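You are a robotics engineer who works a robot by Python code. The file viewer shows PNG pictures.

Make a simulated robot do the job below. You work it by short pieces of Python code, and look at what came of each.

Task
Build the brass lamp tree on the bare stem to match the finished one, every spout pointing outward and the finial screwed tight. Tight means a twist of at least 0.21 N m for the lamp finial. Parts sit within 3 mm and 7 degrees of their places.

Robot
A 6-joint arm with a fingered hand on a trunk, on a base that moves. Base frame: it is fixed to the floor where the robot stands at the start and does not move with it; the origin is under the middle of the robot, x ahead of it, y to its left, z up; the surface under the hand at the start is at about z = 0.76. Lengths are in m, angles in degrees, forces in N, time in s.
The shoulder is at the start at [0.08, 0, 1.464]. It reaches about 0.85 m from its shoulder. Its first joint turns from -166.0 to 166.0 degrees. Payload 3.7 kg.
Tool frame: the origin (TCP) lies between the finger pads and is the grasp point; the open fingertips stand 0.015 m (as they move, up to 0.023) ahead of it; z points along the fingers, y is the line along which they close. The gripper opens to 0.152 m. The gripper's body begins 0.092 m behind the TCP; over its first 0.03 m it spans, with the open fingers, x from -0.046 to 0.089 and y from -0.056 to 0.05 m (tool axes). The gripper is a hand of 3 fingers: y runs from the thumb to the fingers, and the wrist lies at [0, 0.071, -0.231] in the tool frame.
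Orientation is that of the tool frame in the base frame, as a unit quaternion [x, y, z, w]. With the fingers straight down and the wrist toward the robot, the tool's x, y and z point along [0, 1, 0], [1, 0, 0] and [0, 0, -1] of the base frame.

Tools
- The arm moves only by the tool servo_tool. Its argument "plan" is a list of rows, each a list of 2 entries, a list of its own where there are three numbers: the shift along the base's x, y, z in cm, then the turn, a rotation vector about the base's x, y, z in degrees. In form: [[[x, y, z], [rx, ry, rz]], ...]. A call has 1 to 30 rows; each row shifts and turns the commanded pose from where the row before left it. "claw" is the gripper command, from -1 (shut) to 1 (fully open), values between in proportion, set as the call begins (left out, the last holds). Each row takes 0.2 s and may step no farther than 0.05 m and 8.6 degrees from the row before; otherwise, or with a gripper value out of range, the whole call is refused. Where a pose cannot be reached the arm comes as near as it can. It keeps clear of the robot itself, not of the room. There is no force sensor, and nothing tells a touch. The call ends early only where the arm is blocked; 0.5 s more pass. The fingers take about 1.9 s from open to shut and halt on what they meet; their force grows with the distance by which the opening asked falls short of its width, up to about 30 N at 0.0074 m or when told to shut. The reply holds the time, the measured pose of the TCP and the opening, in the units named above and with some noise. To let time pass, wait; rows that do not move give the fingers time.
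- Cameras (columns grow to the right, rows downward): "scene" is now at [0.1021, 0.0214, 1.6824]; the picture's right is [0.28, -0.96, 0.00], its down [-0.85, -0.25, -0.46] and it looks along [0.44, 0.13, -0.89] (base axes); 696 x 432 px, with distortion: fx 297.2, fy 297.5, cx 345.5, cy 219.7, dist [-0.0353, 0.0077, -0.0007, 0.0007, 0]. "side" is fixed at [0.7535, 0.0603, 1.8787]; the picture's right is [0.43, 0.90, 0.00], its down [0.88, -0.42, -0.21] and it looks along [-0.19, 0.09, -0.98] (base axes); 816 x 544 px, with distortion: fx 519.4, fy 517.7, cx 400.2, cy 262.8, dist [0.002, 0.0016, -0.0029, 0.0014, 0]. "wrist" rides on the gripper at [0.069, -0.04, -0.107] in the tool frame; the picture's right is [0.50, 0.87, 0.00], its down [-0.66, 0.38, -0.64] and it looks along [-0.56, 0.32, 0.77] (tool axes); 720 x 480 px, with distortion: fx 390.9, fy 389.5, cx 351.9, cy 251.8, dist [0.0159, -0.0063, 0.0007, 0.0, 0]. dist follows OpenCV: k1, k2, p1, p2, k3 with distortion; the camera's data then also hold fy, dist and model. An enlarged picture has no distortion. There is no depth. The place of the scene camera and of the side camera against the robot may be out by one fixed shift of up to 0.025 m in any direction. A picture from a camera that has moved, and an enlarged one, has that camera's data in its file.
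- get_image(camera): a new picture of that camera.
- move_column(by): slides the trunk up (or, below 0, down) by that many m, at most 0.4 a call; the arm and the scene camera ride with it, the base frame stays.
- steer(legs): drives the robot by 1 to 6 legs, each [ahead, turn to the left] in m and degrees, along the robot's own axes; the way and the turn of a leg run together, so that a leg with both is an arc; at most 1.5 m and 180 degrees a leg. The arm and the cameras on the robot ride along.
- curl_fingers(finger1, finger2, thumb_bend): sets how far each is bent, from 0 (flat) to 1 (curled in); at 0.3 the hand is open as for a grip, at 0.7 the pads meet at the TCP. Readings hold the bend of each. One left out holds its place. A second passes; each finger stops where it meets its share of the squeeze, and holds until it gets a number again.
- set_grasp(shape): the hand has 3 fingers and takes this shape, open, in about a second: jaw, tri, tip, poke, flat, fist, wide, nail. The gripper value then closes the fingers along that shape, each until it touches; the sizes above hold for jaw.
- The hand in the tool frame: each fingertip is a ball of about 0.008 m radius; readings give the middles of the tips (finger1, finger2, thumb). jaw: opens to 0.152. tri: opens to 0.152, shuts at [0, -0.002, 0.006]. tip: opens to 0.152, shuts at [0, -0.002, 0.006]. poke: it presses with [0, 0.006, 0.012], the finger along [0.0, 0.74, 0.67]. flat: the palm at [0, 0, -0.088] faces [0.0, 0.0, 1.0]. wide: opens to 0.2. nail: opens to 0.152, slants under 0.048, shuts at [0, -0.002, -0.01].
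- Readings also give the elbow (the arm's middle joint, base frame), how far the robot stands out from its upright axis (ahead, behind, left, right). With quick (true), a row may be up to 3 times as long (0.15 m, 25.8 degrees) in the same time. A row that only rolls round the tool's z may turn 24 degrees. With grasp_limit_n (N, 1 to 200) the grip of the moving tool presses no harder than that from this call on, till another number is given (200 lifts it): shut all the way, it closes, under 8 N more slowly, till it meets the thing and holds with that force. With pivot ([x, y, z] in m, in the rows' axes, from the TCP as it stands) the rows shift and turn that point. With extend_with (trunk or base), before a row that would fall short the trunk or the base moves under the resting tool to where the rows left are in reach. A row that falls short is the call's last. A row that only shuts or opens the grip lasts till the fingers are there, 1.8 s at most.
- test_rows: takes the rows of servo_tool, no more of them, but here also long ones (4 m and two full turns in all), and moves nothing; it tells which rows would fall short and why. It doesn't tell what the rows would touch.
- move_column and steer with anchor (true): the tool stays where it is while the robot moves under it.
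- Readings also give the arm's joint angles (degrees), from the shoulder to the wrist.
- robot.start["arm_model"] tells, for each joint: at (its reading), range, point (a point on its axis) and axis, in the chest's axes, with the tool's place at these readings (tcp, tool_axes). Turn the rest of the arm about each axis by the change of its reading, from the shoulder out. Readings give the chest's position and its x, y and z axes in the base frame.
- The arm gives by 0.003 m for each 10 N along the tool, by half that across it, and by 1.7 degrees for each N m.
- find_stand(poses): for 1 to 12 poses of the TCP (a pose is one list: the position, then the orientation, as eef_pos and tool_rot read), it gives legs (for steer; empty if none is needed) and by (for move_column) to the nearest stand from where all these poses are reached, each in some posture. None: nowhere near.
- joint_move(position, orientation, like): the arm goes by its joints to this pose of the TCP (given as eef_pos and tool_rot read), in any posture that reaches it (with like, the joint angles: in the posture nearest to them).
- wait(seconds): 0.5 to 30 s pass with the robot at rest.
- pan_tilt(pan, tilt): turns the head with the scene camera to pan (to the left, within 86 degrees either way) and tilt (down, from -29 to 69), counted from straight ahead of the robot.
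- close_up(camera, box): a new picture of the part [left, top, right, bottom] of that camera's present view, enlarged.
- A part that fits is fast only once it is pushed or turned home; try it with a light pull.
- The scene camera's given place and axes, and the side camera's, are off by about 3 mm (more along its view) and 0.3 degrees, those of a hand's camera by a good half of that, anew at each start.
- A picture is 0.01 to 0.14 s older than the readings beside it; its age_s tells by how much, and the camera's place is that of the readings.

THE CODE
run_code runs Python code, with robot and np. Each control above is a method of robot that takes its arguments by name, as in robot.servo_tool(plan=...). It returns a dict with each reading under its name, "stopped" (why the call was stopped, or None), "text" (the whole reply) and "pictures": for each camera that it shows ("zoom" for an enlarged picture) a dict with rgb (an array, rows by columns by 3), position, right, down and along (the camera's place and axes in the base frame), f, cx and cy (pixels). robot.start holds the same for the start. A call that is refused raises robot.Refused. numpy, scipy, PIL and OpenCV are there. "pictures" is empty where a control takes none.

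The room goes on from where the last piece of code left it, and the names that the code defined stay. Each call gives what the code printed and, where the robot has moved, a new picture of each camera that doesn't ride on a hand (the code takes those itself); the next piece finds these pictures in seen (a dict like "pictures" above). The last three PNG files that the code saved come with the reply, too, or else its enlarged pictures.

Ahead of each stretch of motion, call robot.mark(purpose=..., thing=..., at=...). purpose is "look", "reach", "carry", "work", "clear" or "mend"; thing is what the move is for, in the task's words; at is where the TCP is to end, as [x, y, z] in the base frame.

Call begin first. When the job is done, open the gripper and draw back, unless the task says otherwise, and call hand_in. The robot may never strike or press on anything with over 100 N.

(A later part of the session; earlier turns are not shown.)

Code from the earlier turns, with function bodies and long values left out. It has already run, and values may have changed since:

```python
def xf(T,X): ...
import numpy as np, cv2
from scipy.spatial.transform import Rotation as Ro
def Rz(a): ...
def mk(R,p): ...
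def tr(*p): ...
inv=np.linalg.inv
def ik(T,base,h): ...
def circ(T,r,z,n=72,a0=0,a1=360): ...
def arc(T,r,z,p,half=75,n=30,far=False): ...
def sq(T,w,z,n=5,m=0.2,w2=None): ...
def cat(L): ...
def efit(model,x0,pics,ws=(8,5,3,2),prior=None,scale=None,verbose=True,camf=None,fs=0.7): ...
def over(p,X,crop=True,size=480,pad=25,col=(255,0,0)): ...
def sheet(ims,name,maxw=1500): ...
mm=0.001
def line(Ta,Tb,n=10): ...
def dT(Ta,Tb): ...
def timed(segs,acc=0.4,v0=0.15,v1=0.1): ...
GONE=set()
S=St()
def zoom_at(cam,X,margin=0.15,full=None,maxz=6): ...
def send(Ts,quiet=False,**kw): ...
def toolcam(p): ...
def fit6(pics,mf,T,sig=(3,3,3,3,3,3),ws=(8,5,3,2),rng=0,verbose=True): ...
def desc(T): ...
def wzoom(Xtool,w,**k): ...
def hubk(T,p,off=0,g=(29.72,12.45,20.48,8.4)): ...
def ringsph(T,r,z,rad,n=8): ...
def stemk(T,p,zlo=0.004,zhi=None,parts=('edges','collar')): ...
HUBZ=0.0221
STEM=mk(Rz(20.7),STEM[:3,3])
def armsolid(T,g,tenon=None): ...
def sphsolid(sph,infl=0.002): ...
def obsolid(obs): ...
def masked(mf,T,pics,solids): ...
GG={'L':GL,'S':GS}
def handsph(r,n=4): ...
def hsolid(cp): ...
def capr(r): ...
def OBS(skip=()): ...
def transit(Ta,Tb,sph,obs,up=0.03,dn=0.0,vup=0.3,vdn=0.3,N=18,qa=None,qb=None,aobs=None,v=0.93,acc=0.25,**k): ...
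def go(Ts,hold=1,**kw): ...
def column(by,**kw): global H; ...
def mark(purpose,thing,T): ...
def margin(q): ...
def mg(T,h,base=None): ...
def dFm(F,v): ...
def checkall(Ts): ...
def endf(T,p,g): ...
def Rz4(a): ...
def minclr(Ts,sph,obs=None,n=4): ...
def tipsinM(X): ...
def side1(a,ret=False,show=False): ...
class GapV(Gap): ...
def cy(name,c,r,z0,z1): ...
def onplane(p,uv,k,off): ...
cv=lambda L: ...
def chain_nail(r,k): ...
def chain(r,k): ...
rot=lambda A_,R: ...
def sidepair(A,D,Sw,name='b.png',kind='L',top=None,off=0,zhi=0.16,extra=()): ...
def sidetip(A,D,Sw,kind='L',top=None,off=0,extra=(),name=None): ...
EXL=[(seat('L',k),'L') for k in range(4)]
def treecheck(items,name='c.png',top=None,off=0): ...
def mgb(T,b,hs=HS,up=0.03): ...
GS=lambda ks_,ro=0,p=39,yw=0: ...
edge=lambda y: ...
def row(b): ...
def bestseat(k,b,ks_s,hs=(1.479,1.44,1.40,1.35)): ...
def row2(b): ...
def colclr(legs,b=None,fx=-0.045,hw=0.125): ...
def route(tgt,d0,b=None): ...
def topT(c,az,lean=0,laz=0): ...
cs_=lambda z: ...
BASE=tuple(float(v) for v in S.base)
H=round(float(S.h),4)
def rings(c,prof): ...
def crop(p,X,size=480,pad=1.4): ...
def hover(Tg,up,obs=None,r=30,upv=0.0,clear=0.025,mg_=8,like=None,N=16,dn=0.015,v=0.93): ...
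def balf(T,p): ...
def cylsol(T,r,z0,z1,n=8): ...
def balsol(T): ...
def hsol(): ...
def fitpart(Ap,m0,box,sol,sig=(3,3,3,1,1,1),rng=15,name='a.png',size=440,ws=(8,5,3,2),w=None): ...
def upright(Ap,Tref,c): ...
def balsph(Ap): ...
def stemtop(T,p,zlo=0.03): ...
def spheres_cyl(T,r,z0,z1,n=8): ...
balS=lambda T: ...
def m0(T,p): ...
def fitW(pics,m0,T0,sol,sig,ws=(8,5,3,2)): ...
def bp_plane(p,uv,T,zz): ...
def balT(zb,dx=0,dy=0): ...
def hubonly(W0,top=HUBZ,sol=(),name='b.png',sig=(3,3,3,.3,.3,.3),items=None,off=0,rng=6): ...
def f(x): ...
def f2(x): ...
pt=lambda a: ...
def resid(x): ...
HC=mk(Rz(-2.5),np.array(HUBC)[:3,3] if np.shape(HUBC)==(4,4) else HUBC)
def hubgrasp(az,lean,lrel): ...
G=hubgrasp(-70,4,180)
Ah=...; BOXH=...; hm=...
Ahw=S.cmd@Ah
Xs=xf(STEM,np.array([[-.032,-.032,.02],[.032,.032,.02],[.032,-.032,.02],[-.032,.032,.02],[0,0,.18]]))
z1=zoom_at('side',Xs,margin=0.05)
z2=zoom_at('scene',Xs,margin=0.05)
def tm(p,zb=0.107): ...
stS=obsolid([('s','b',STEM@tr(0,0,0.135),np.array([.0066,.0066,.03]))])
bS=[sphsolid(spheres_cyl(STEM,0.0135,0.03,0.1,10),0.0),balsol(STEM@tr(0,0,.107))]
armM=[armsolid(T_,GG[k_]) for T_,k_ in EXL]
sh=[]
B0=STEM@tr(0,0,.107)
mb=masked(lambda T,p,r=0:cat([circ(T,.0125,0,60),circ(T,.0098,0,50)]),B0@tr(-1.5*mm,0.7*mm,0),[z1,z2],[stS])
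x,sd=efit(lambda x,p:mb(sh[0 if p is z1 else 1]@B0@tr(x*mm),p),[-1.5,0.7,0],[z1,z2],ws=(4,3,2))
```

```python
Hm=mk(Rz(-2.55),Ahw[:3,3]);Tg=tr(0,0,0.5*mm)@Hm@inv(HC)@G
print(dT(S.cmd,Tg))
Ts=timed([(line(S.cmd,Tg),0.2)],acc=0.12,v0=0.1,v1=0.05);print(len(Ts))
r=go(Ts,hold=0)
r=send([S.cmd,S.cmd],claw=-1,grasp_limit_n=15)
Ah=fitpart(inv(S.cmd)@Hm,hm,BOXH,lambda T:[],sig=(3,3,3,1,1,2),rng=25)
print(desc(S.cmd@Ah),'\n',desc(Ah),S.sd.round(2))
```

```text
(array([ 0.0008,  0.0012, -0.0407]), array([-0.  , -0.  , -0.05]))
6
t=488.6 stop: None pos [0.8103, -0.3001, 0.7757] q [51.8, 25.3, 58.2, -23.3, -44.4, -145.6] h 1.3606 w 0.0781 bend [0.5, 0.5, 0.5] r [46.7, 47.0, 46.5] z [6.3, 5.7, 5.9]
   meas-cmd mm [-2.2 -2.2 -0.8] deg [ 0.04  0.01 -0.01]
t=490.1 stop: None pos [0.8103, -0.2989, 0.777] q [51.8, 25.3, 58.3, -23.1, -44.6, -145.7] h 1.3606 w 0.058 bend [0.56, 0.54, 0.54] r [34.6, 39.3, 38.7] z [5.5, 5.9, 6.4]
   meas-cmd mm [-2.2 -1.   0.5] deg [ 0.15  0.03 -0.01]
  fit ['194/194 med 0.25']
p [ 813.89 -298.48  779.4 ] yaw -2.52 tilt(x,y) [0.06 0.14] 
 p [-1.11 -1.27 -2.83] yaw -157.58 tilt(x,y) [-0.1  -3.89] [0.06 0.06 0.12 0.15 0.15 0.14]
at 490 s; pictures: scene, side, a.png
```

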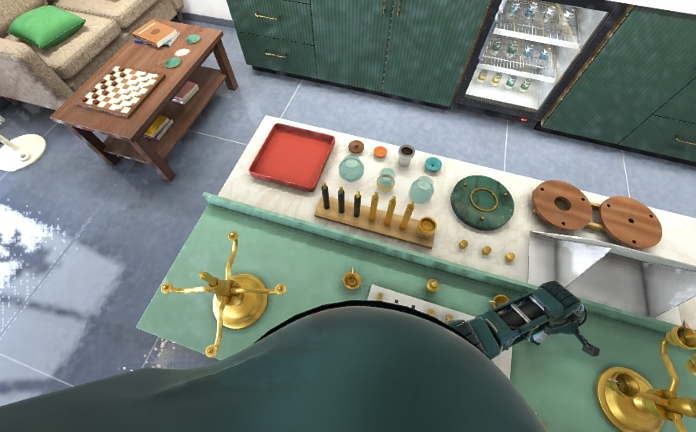

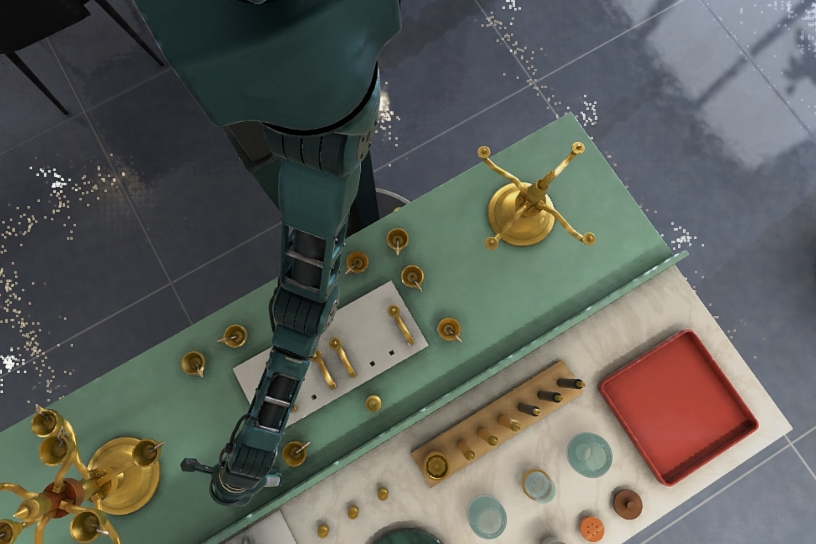

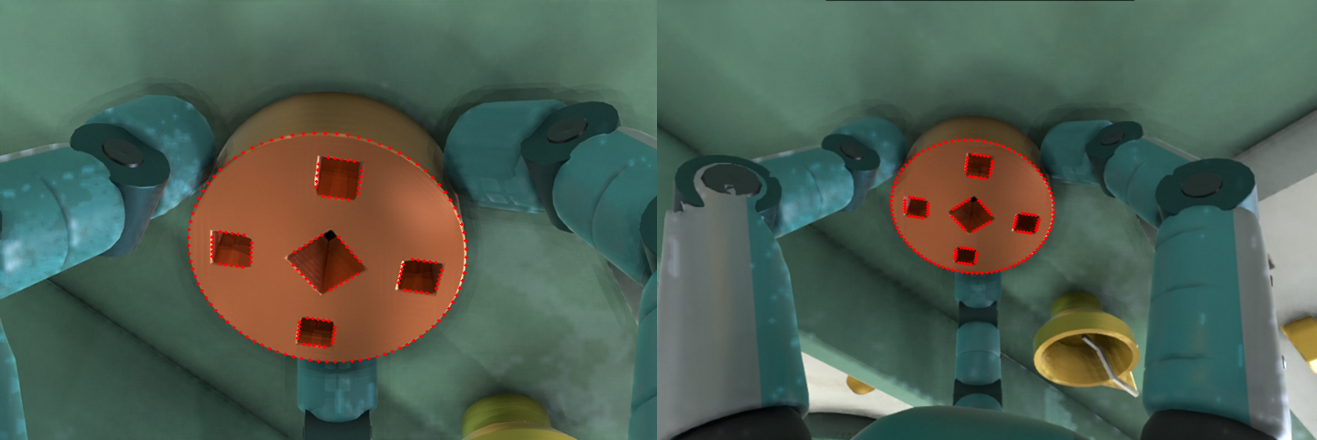

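```python
GONE.add('hc')
Pl=STEM@Rz4(90-0.5)@tr(0,0,0.129)@inv(Ah)
mark('carry','copper hub',Pl)
column(0.119)
Ah=fitpart(Ah,hm,BOXH,lambda T:[],sig=(3,3,3,2,2,2),rng=10,name=None);print(desc(Ah))
Hh=STEM@Rz4(90-0.5)@tr(0,0,0.177+0.022+0.012);Th=Hh@inv(Ah);print(mg(Th,H),desc(Th))
sph=np.r_[handsph(0.038),ringsph(Ah,0.0195,-0.011,0.011)]
s_,_=ik(Th,BASE,H);qb=max([q for q in s_ if q[4]<0],key=margin);print(qb.round(0))
Ts=transit(S.cmd,Th,sph,OBS(),up=0.02,dn=0.012,clear=0.035,mg=8,qb=qb,N=18,v=0.75);print(len(Ts),minclr(Ts,sph,OBS()));checkall(Ts)
for T in Ts[::3]: print(np.round(T[:3,3],3),np.round((T@Ah)[2,2],2),end=' ')
```

```text
t=492.1 stop: None pos [0.81, -0.2994, 0.895] q [51.9, 25.2, 58.0, -23.3, -44.1, -145.5] h 1.4783 w 0.0562 bend [0.58, 0.55, 0.55] r [32.5, 36.1, 35.7] z [4.9, 5.8, 5.5]
H 1.479 1.4783 [-0.0025 -0.0015 -0.0005]
  fit ['186/190 med 0.22']
p [-1.7  -1.41 -3.11] yaw -157.61 tilt(x,y) [-0.38 -3.49]
23 p [ 568.52  449.43 1046.32] yaw -47.35 tilt(x,y) [2.31 2.64]
[ -80.    5.  122.  -28.  -92. -147.]
rows 28 margin 8 q4min 58 q2min -1 maxdq 10 tilt 9 zmax 1.100 {'stud': '18@28', 'stem': '30@28', 'refU': '49@0', 'back': '55@0', 'easel': '62@4'}
29 (18.4, 'stud', 28.0)
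test: every row is in reach
[ 0.812 -0.298  0.895] 1.0 [ 0.813 -0.287  0.949] 1.0 [ 0.813 -0.192  1.002] 0.99 [ 0.807 -0.084  1.026] 0.99 [0.792 0.025 1.043] 0.99 [0.766 0.131 1.058] 0.99 [0.73  0.226 1.073] 0.99 [0.681 0.317 1.088] 1.0 [0.615 0.404 1.1  ] 1.0 [0.569 0.449 1.057] 1.0
at 492 s; pictures: scene, side, 1560_zoom.png
```

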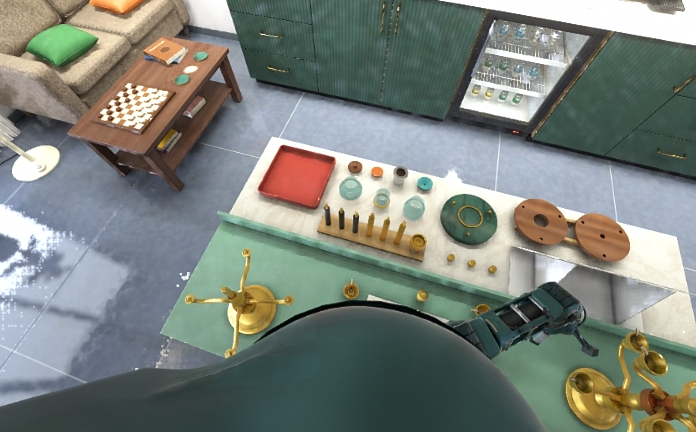

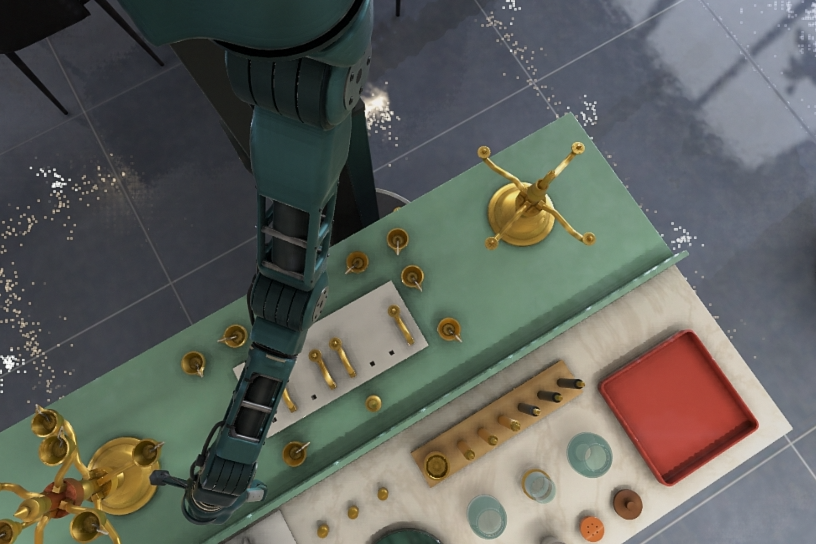

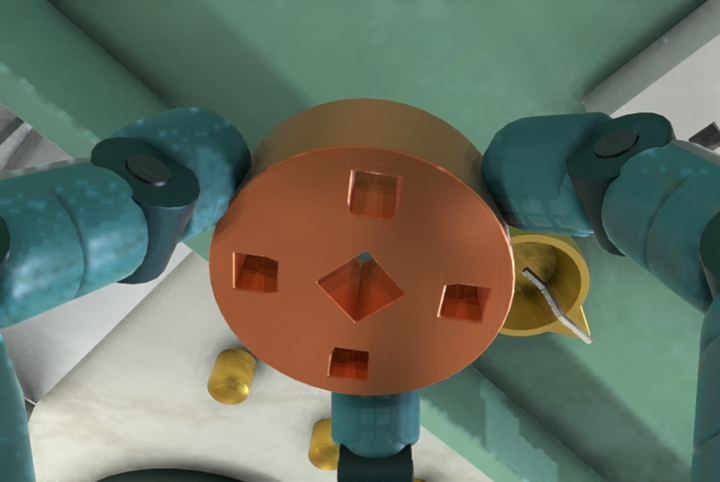

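```python
r=go(Ts)
Ah=fitpart(Ah,hm,BOXH,lambda T:[],sig=(3,3,3,2,2,2),rng=10,name=None);print(desc(Ah),desc(S.cmd@Ah))
w=S.w;wt=toolcam(w);Ti=inv(S.cmd)
pts=np.concatenate([circ(Ti@STEM,.0298,HUBZ,50)[0],circ(Ti@STEM,.0125,.107,24)[0]]+[endf(Ti@STEM@Rz4(1.1)@inv(STEM)@T_,wt,GG[k_])[0] for T_,k_ in EXL])
sheet([over(wt,pts,crop=False,size=900)],'a.png',maxw=1400)
Xs=xf(STEM,np.array([[-.04,-.04,.16],[.04,.04,.16],[.04,-.04,.16],[-.04,.04,.16],[0,0,.22],[0,0,.1]]))
z1=zoom_at('side',Xs,margin=0.05);z2=zoom_at('scene',Xs,margin=0.05)
sheet([over(p,np.r_[tm(p),circ(S.cmd@Ah,.03,-.022,30)[0]],crop=False,size=440) for p in (z1,z2)],'b.png',maxw=1400)
```

```text
t=499.1 stop: None pos [0.5671, 0.4469, 1.0472] q [-80.3, 4.7, 122.8, -27.8, -92.3, -146.8] h 1.4790 w 0.0557 bend [0.58, 0.56, 0.55] r [31.9, 36.4, 35.7] z [6.8, 5.2, 5.5]
   meas-cmd mm [-1.4 -2.5  0.9] deg [ 0.05 -0.11 -0.18]
  fit ['183/189 med 0.25']
p [-1.66 -1.8  -2.69] yaw -157.53 tilt(x,y) [ 0.24 -2.76] p [ 568.61  451.74 1049.13] yaw 110.17 tilt(x,y) [-0.12 -0.95]
at 499 s; pictures: scene, side, a.png, b.png
```

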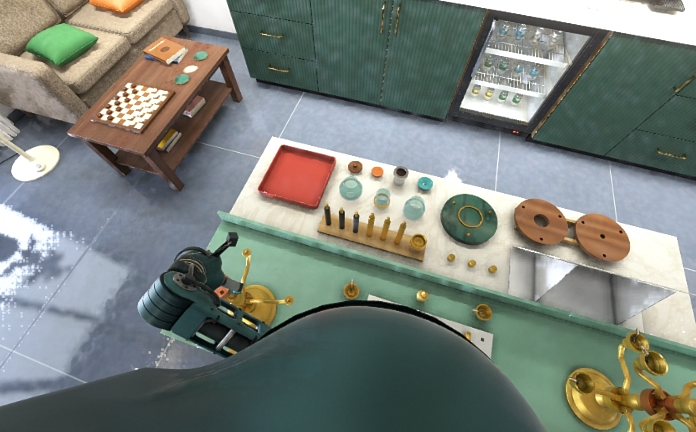

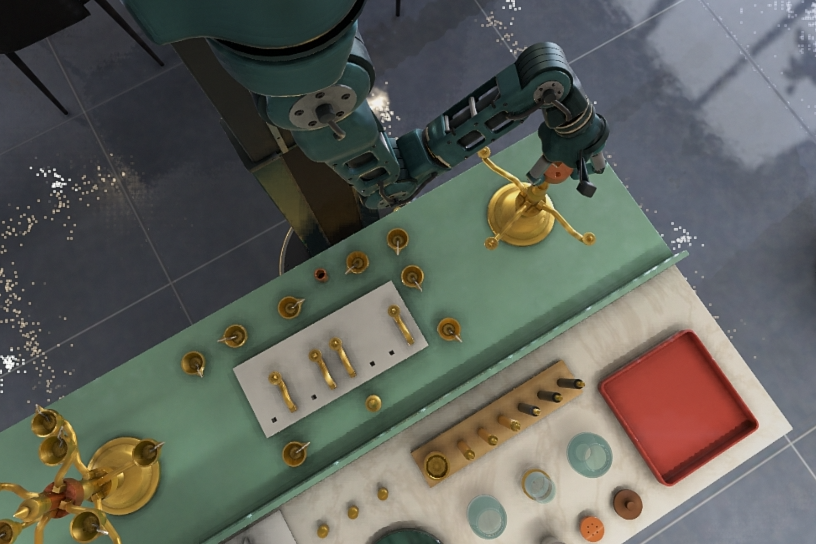

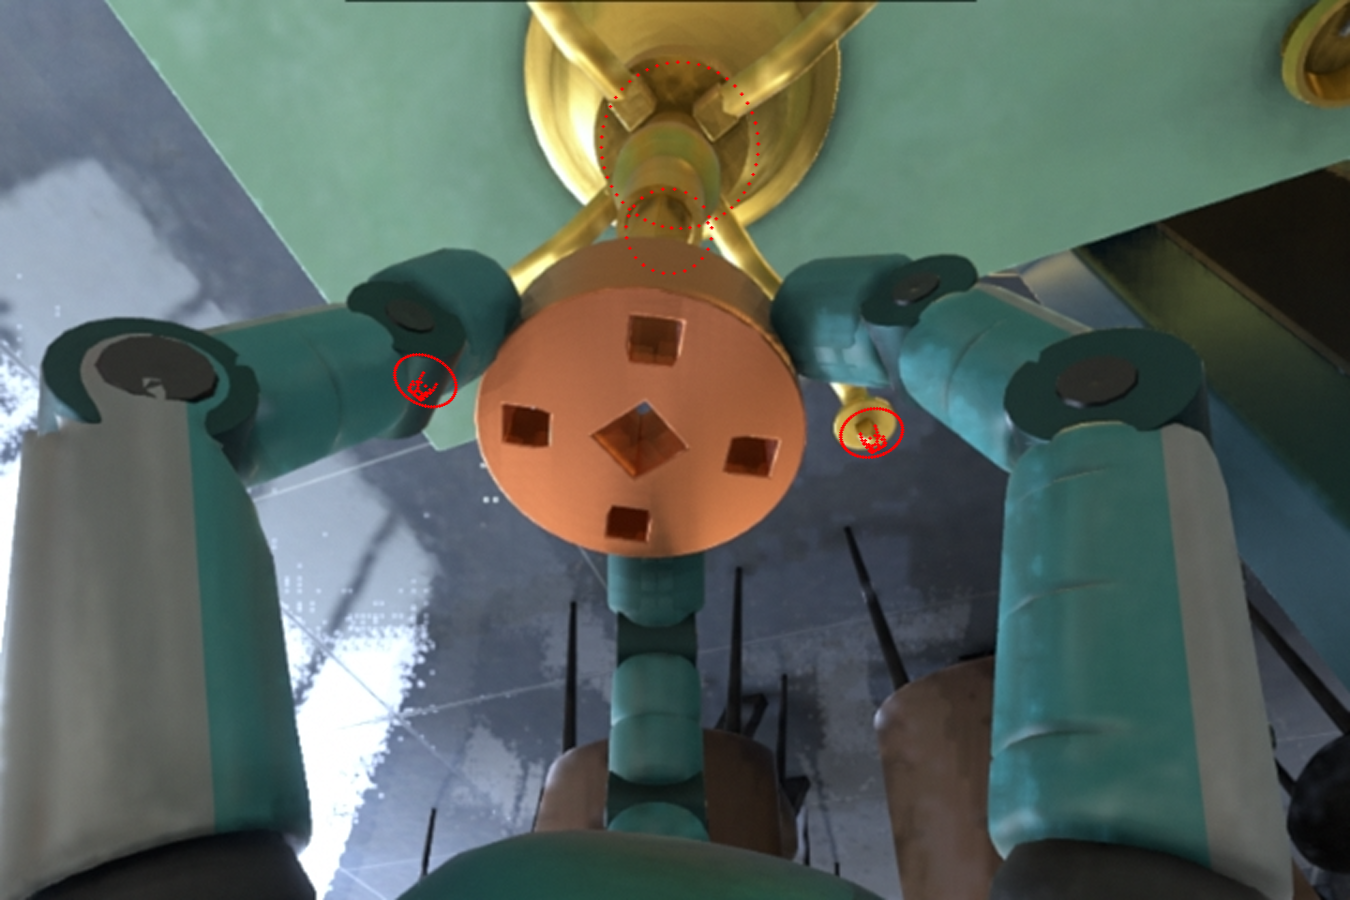

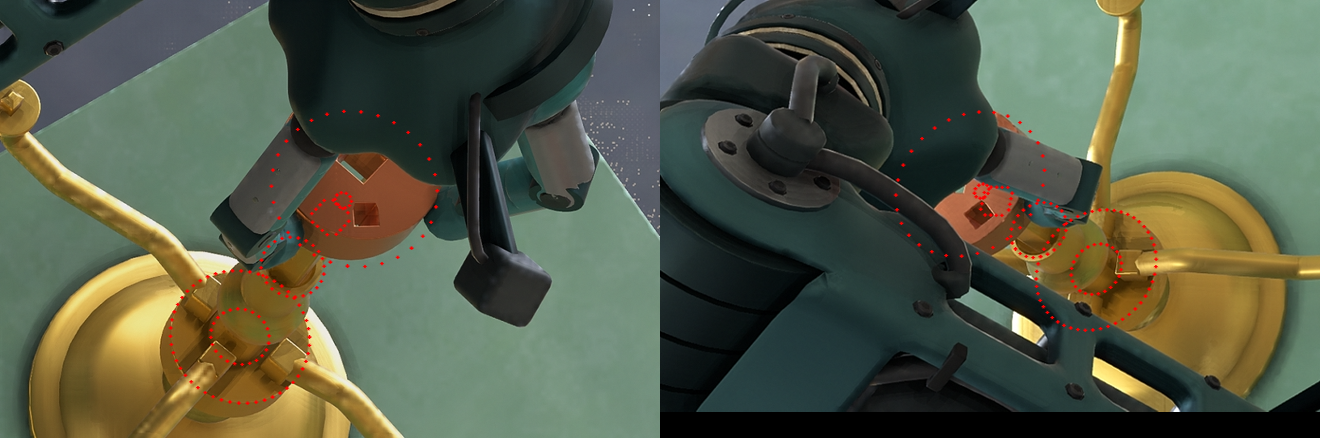

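```python
BOFF=tr(-1.83*mm,0.65*mm,0.1067)
def treefit(W0,held,name='a.png',rng=25,sig=(4,4,3,.25,.25,1.5),zhi=0.15):
    """cmd-frame stem pose from brass hub rim, baluster top and stem edges"""
    Ti=inv(S.cmd);w=robot.get_image(camera='wrist')['pictures']['wrist'];T0=Ti@W0
    zz=[wzoom(xf(T0,np.array([[-.026,-.026,HUBZ],[.026,.026,HUBZ],[-.026,.026,HUBZ],[.026,-.026,HUBZ],[0,0,.125]])),w)]
    def sol(T): return [hsol()]+held+[sphsolid(spheres_cyl(T,0.0125,0.03,0.09,10),0.0),balsol(T@tr(0,0,.107)),obsolid([('s','b',T@tr(0,0,0.135),np.array([.0052,.0052,.028]))])]+[armsolid(T@inv(STEM)@T_,GG[k_]) for T_,k_ in EXL]
    m0=lambda T,p:cat([circ(T,0.0298,HUBZ,100),circ(T@BOFF,.0125,0,50),circ(T@BOFF,.0098,0,40),stemk(T,p,0.109,zhi,('edges',))])
    for it in range(2):
        mf=masked(m0,T0,zz,sol(T0));T0,sd=fit6(zz,lambda T,p:mf(T@tr(0,0,-.107),p),T0@tr(0,0,.107),sig=sig,rng=rng if it==0 else 0,ws=(8,5,3,2) if it==0 else (3,2),verbose=it==1);T0=T0@tr(0,0,-.107)
    if name: sheet([over(zz[0],mf(T0,zz[0])[0],crop=False,size=700)],name)
    W=S.cmd@T0;print('stem shift at 160',(xf(inv(STEM)@W,[0,0,.16])[0]*1000-[0,0,160]).round(2),'rot',dT(STEM,W)[1].round(2),sd.round(2));return W
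hubS=lambda A:[sphsolid(np.r_[ringsph(A,0.021,-0.009,0.0105,16),ringsph(A,0.021,-0.013,0.0105,16),ringsph(A,0.008,-0.011,0.011,5)],0.0)]
Wc=treefit(tr(1.4*mm,2.5*mm,0)@STEM,hubS(Ah))
X=inv(Wc)@S.cmd@Ah;print('hub bottom in stem',(xf(X,[0,0,-.022])[0]*1000).round(2),desc(X))
# fixed cameras
z1=zoom_at('side',Xs,margin=0.05);z2=zoom_at('scene',Xs,margin=0.05)
Hw=tr(-1.4*mm,-2.5*mm,0)@S.cmd@Ah
hs=hsolid([xf(tr(-1.4*mm,-2.5*mm,0)@S.cmd,c) for c in capr(np.clip(S.rt*1000,6.5,84))])
mh=masked(lambda T,p:cat([hubk(T,p,45),arc(T,.030,-.0212,p,150,50)]),Hw,[z1,z2],[hs])
H1,sd=fit6([z1,z2],mh,Hw,sig=(3,3,1.5,.3,.3,1),ws=(8,5,3,2));X=inv(STEM)@H1;print('fixed cams: hub bottom in stem',(xf(X,[0,0,-.022])[0]*1000).round(2),desc(X),sd.round(2))
sheet([over(p,mh(H1,p)[0],size=440) for p in (z1,z2)],'b.png',maxw=1400)
```

```text
fit ['127/163 med 0.46']
stem shift at 160 [ 3.51  1.5  -4.02] rot [-0.08  0.18 -0.99] [0.09 0.1  0.4  0.05 0.05 0.34]
hub bottom in stem [ -3.04  -1.11 192.62] p [ -3.27  -1.44 214.62] yaw 90.46 tilt(x,y) [-0.62 -0.86]
  fit ['73/161 med 0.28', '78/178 med 0.37']
fixed cams: hub bottom in stem [ -3.26  -1.24 190.69] p [ -3.28  -1.64 212.69] yaw 89.50 tilt(x,y) [-0.05 -1.06] [0.16 0.05 0.32 0.21 0.23 0.24]
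at 499 s; pictures: a.png, b.png
```

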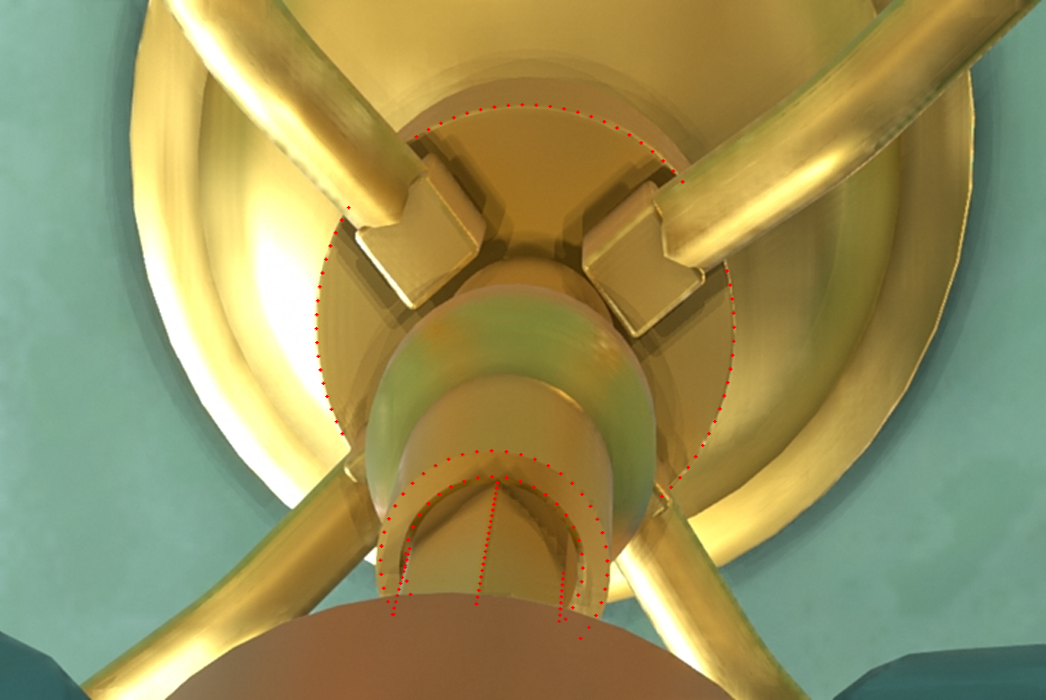

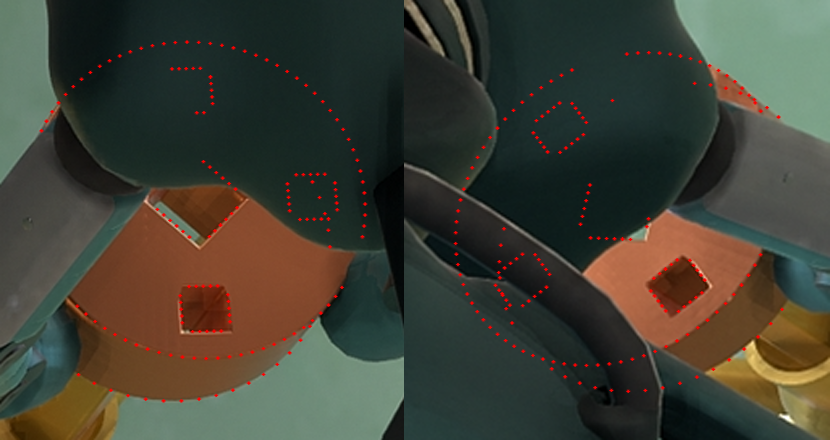

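```python
def hubgoal(zb,X,dx=0,dy=0):
    """X: measured pose of the hub top in the stem frame"""
    Wq=S.cmd@Ah@inv(X);return Wq@tr(dx*mm,dy*mm,zb*mm+0.022)@Rz4(90)@inv(Ah)
Xm=mk(Ro.from_rotvec([0.93,-0.35,0],degrees=True).as_matrix()@Rz(90.3),[-3.27*mm,-1.55*mm,0.2135]);print(desc(Xm))
T1=hubgoal(181,Xm);print(dT(S.cmd,T1))
Ts=timed([(line(S.cmd,T1),0.1)],acc=0.1,v0=0.06,v1=0.04);print(len(Ts));r=go(Ts)
def hubmeas(W0):
    global Ah
    Ah=fitpart(Ah,hm,BOXH,lambda T:[obsolid([('s','b',T@tr(0,0,0.03),np.array([.0066,.0066,.03]))])] if (inv(W0)@S.cmd@Ah)[2,3]<0.18 else [],sig=(3,3,3,2,2,2),rng=10,name=None);print('in hand',desc(Ah))
    Wc=treefit(W0,hubS(Ah),rng=12);X=inv(Wc)@S.cmd@Ah;print('wrist: hub bottom in stem',(xf(X,[0,0,-.022])[0]*1000).round(2),desc(X))
    z1=zoom_at('side',Xs,margin=0.05);z2=zoom_at('scene',Xs,margin=0.05);Hw=STEM@tr(0,0,-0.002)@X
    hs=hsolid([xf(Hw@inv(Ah),c) for c in capr(np.clip(S.rt*1000,6.5,84))]+[]);pal=sphsolid(np.c_[xf(Hw@inv(Ah),[[0,0,-.112],[0,0,-.14]]),[.046,.046]],0.0)
    mh=masked(lambda T,p:cat([hubk(T,p,45),arc(T,.030,-.0212,p,150,50)]),Hw,[z1,z2],[hs,pal])
    H1,sd=fit6([z1,z2],mh,Hw,sig=(3,3,1.5,.3,.3,1),ws=(6,4,3,2));X2=inv(STEM)@H1;print('fixed cams: hub bottom in stem',(xf(X2,[0,0,-.022])[0]*1000).round(2),desc(X2),sd.round(2))
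    sheet([over(p,mh(H1,p)[0],size=440) for p in (z1,z2)],'b.png',maxw=1400);return Wc,X,X2
Wc,X,X2=hubmeas(Wc)
```

```text
p [ -3.27  -1.55 213.5 ] yaw 90.30 tilt(x,y) [-0.35 -0.93]
(array([ 0.0026,  0.0025, -0.0105]), array([-0.993 ,  0.0156, -0.3018]))
4
t=500.4 stop: None pos [0.5692, 0.4516, 1.036] q [-80.0, 4.8, 119.9, -27.8, -90.1, -146.1] h 1.4790 w 0.0557 bend [0.58, 0.56, 0.55] r [31.9, 36.4, 35.7] z [6.8, 5.2, 5.5]
   meas-cmd mm [-1.9 -0.3  0.1] deg [ 0.48 -0.26  0.21]
  fit ['180/189 med 0.26']
in hand p [-1.66 -1.8  -2.62] yaw -157.56 tilt(x,y) [ 0.29 -2.76]
  fit ['97/124 med 0.39']
stem shift at 160 [ 2.3  -0.12 -3.08] rot [-0.62  0.34 -2.11] [0.11 0.1  0.4  0.05 0.06 0.48]
wrist: hub bottom in stem [  1.17   1.6  181.14] p [  0.94   1.43 203.14] yaw 91.31 tilt(x,y) [-0.59 -0.44]
  fit ['80/94 med 0.47', '69/84 med 0.36']
fixed cams: hub bottom in stem [  1.07   1.55 179.6 ] p [  1.01   1.33 201.6 ] yaw 89.28 tilt(x,y) [-0.16 -0.56] [0.16 0.05 0.33 0.2  0.25 0.26]
at 500 s; pictures: scene, side, a.png, b.png
```

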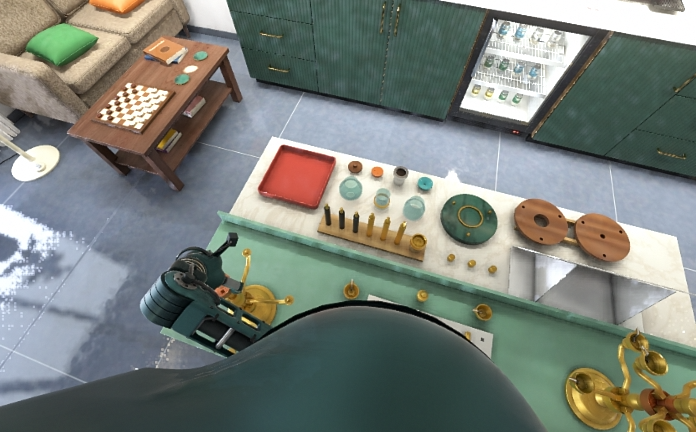

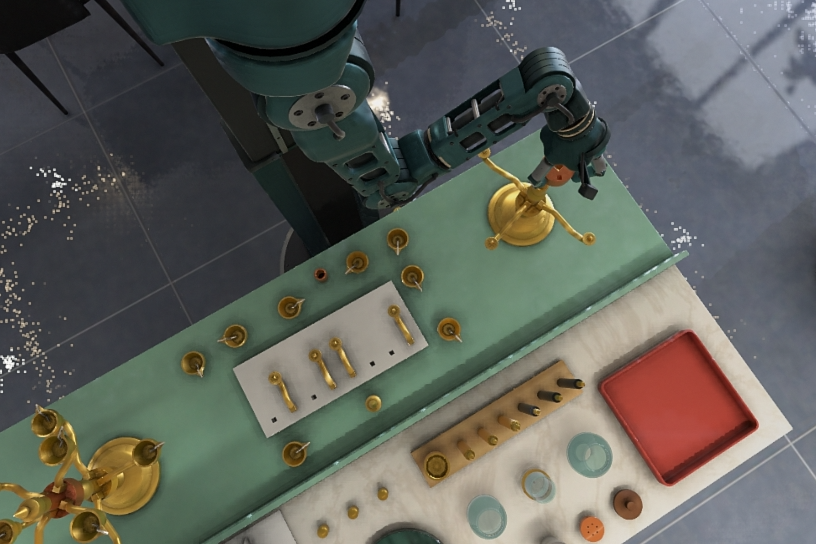

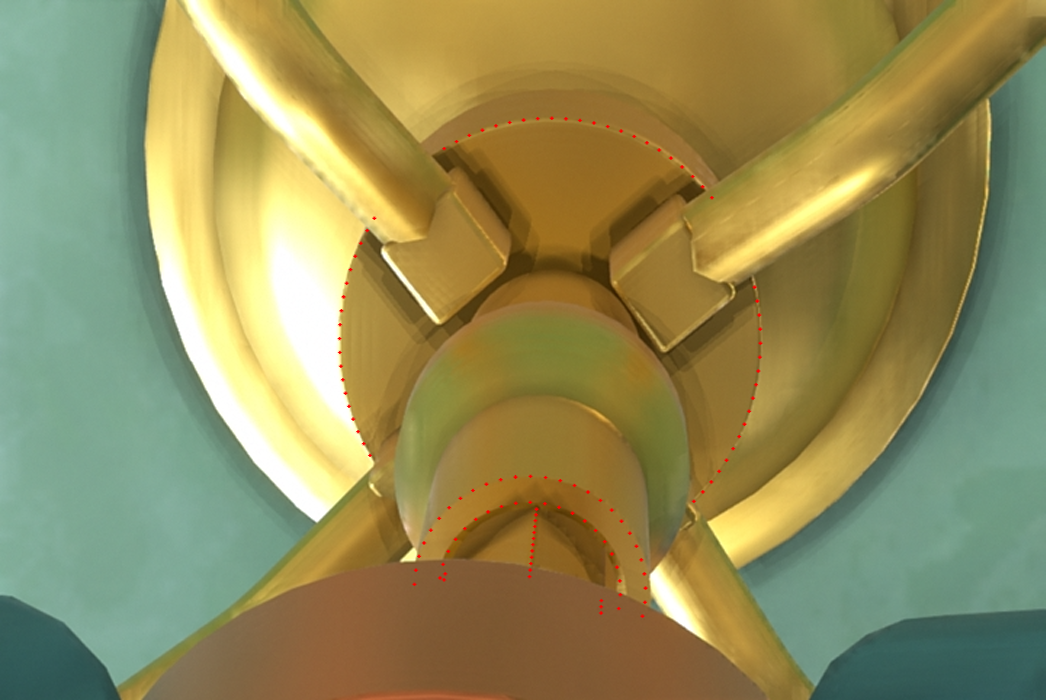

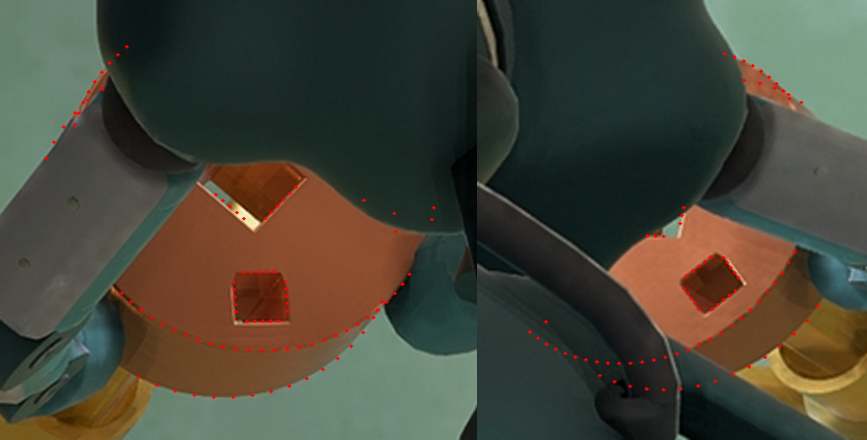

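```python
T1=dFm(STEM,[-1.1,-1.55,-13.5])@S.cmd;print(dT(S.cmd,T1))
Ts=[S.cmd,dFm(STEM,[-.6,-.9,-2])@S.cmd,dFm(STEM,[-1.1,-1.55,-6])@S.cmd,dFm(STEM,[-1.1,-1.55,-10.5])@S.cmd,T1];r=go(Ts)
Wc,X,X2=hubmeas(Wc@Rz4(1.3))
```

```text
(array([-0.0005, -0.0018, -0.0135]), array([0., 0., 0.]))
t=501.9 stop: None pos [0.5693, 0.4493, 1.0215] q [-80.1, 3.8, 118.0, -28.1, -87.9, -145.0] h 1.4790 w 0.0557 bend [0.58, 0.56, 0.55] r [31.9, 36.4, 35.7] z [6.8, 5.2, 5.5]
   meas-cmd mm [-1.3 -0.8 -0.9] deg [ 0.03 -0.43  0.1 ]
  fit ['183/189 med 0.24']
in hand p [-1.68 -1.76 -2.57] yaw -157.51 tilt(x,y) [ 0.34 -2.75]
  fit ['68/89 med 0.32']
stem shift at 160 [ 1.48  0.73 -2.96] rot [-0.11  0.43 -0.31] [0.14 0.15 0.39 0.08 0.08 1.49]
wrist: hub bottom in stem [  1.05  -0.65 167.45] p [  0.86  -0.64 189.45] yaw 89.46 tilt(x,y) [-0.5   0.03]
  fit ['79/95 med 0.29', '68/87 med 0.27']
fixed cams: hub bottom in stem [  0.6   -0.27 165.28] p [  0.58  -0.32 187.28] yaw 89.53 tilt(x,y) [-0.06 -0.12] [0.16 0.05 0.33 0.21 0.24 0.25]
at 502 s; pictures: scene, side, a.png, b.png
```

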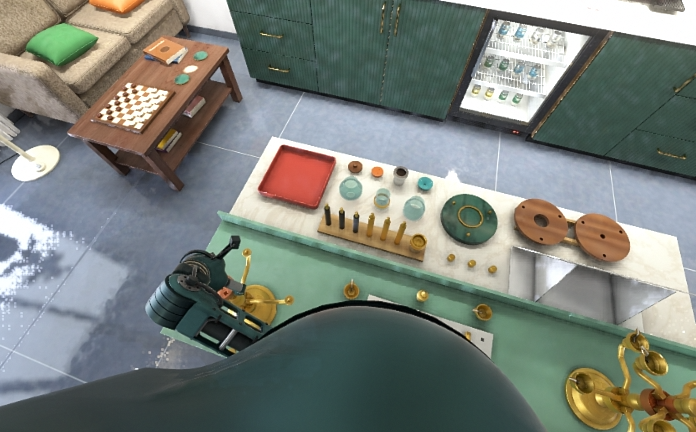

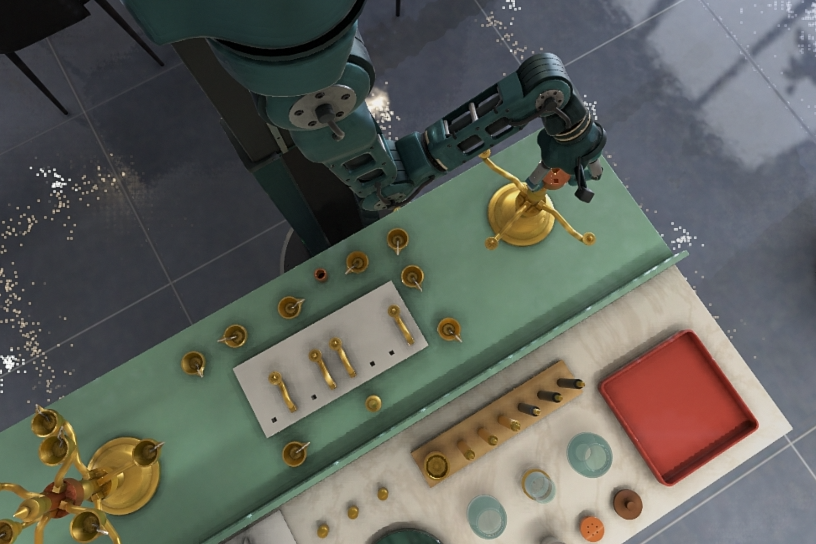

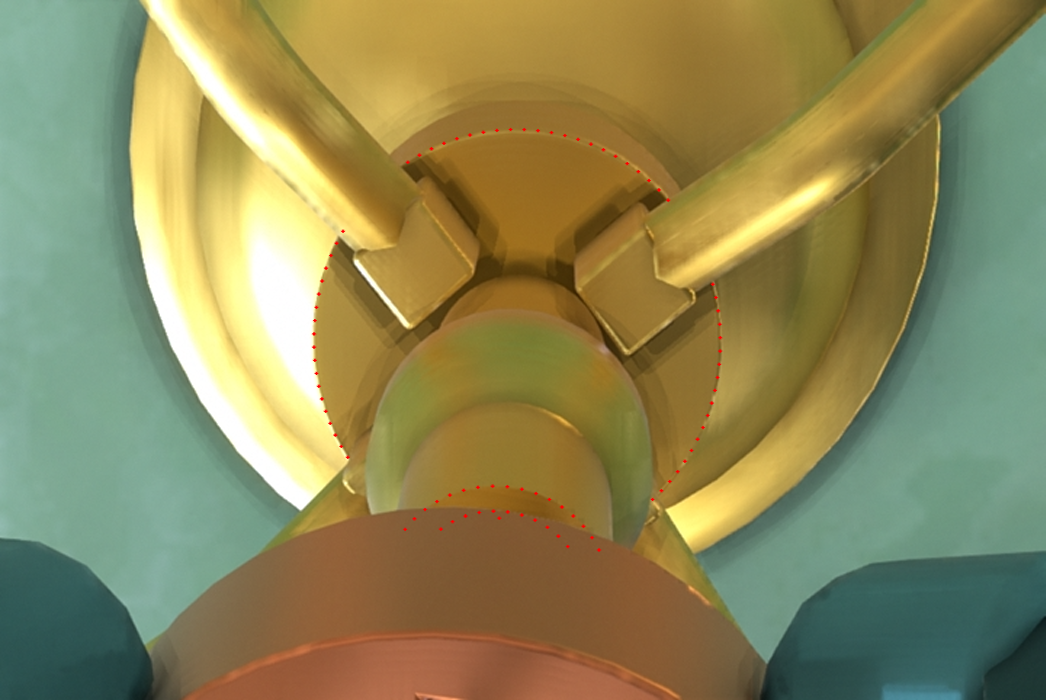

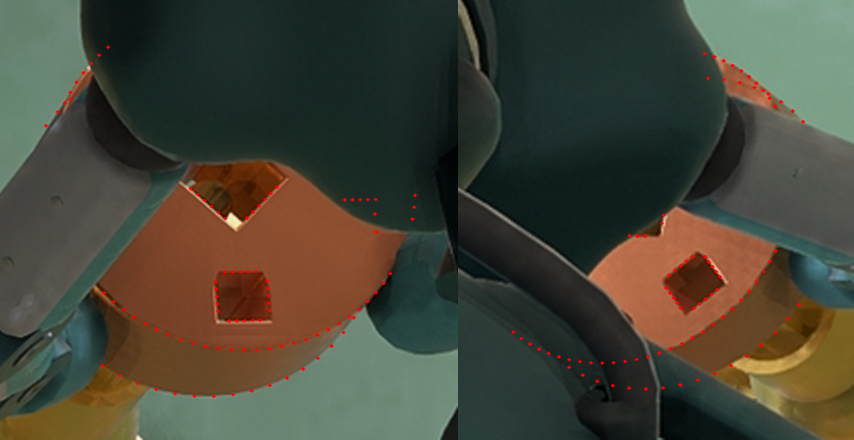

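```python
T1=dFm(STEM,[-.6,.2,-16])@S.cmd
Ts=[S.cmd]+[dFm(STEM,[-.6,.2,-z_])@S.cmd for z_ in (2,4,6,9,12.5,16)];r=go(Ts)
A0=Ah.copy()
Ah=fitpart(Ah,hm,BOXH,lambda T:[obsolid([('s','b',T@tr(0,0,0.0),np.array([.0045,.0045,.008]))])],sig=(3,3,3,2,2,2),rng=10);print('in hand',desc(Ah),dT(A0,Ah))
```

```text
t=503.8 stop: None pos [0.569, 0.449, 1.0071] q [-80.3, 2.6, 116.0, -28.3, -85.1, -143.3] h 1.4790 w 0.0561 bend [0.58, 0.56, 0.55] r [31.9, 36.4, 35.7] z [6.8, 5.2, 5.5]
   meas-cmd mm [-1.  -1.1  0.7] deg [ 0.18 -0.38  0.1 ]
  fit ['173/179 med 0.20']
in hand p [-1.89 -1.93 -2.55] yaw -157.55 tilt(x,y) [ 0.41 -2.73] (array([-0.0002, -0.0002,  0.    ]), array([ 0.0222, -0.0679, -0.0407]))
at 504 s; pictures: scene, side, a.png
```

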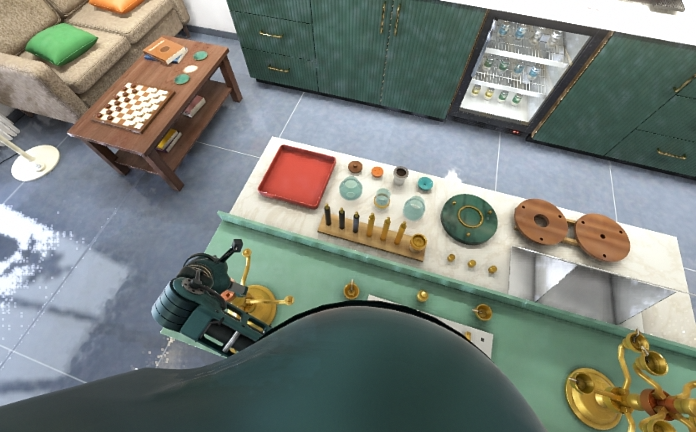

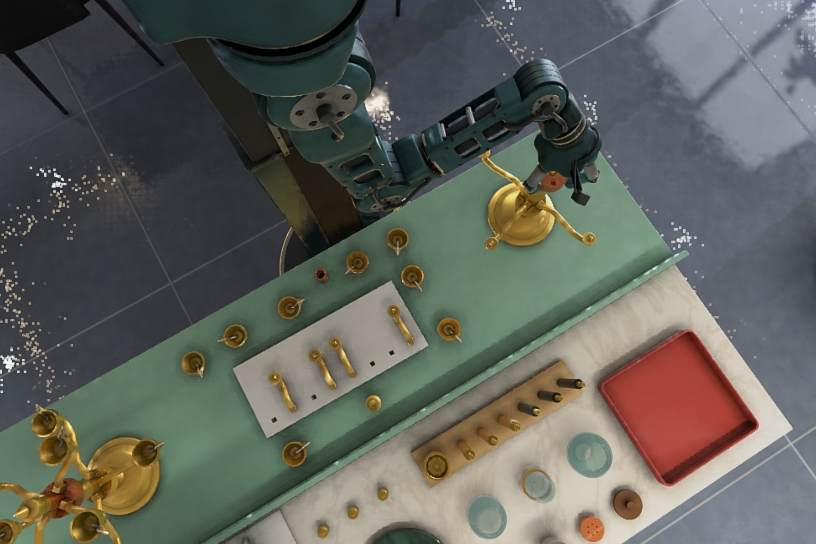

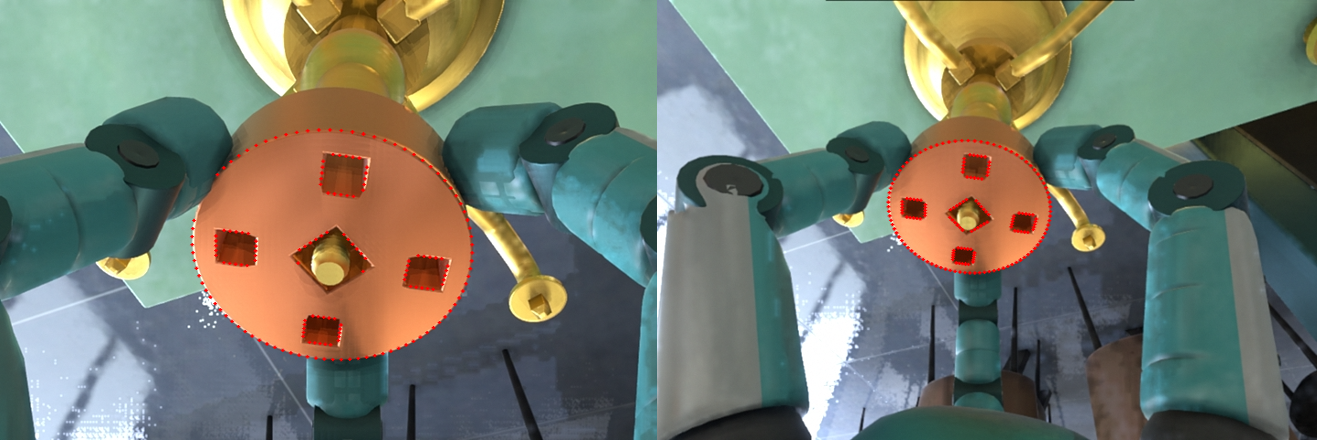

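```python
T1=dFm(STEM,[0,0,-38])@S.cmd;T2=dFm(STEM,[0,0,-44])@S.cmd
Ts=timed([(line(S.cmd,T1),0.14)],acc=0.12,v0=0.08,v1=0.05)+[dFm(STEM,[0,0,-41.5])@S.cmd,T2];print(len(Ts));r=go(Ts)
A0=Ah.copy();stsol=lambda T:[obsolid([('s','b',T@tr(0,0,0.016),np.array([.0066,.0066,.017])),('s','b',T@tr(0,0,0.04),np.array([.0042,.0042,.009]))])]
Ah=fitpart(Ah,hm,BOXH,stsol,sig=(3,3,3,2,2,2),rng=10);print('in hand',desc(Ah),dT(A0,Ah))
z1=zoom_at('side',Xs,margin=0.05);z2=zoom_at('scene',Xs,margin=0.05);Hw=STEM@tr(0,0,0.129)@Rz4(89.5)
hs=hsolid([xf(Hw@inv(Ah),c) for c in capr(np.clip(S.rt*1000,6.5,84))]+[]);pal=sphsolid(np.c_[xf(Hw@inv(Ah),[[0,0,-.112],[0,0,-.14]]),[.046,.046]],0.0)
mh=masked(lambda T,p:cat([hubk(T,p,45),arc(T,.030,-.0212,p,150,50)]),Hw,[z1,z2],[hs,pal]+stsol(Hw))
H1,sd=fit6([z1,z2],mh,Hw,sig=(3,3,1.5,.3,.3,1),ws=(6,4,3,2));X2=inv(STEM)@H1;print('fixed cams',desc(X2),sd.round(2))
sheet([over(p,mh(H1,p)[0],size=440) for p in (z1,z2)],'b.png',maxw=1400)
```

```text
9
t=506.1 stop: None pos [0.5677, 0.4492, 0.9642] q [-80.3, 0.6, 108.6, -28.9, -76.8, -138.8] h 1.4790 w 0.0565 bend [0.58, 0.56, 0.55] r [32.6, 36.4, 35.7] z [5.4, 5.2, 5.5]
   meas-cmd mm [-2.3 -0.9  1.8] deg [ 0.18 -0.38  0.1 ]
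  fit ['134/144 med 0.23']
in hand p [-1.75 -2.04 -2.56] yaw -157.64 tilt(x,y) [ 0.66 -2.95] (array([ 0.0001, -0.0001, -0.    ]), array([-0.2134, -0.2561, -0.0895]))
  fit ['71/80 med 0.40', '58/78 med 0.32']
fixed cams p [ -0.18  -0.38 129.78] yaw 89.45 tilt(x,y) [ 0.32 -0.23] [0.18 0.06 0.4  0.21 0.25 0.27]
at 506 s; pictures: scene, side, a.png, b.png
```

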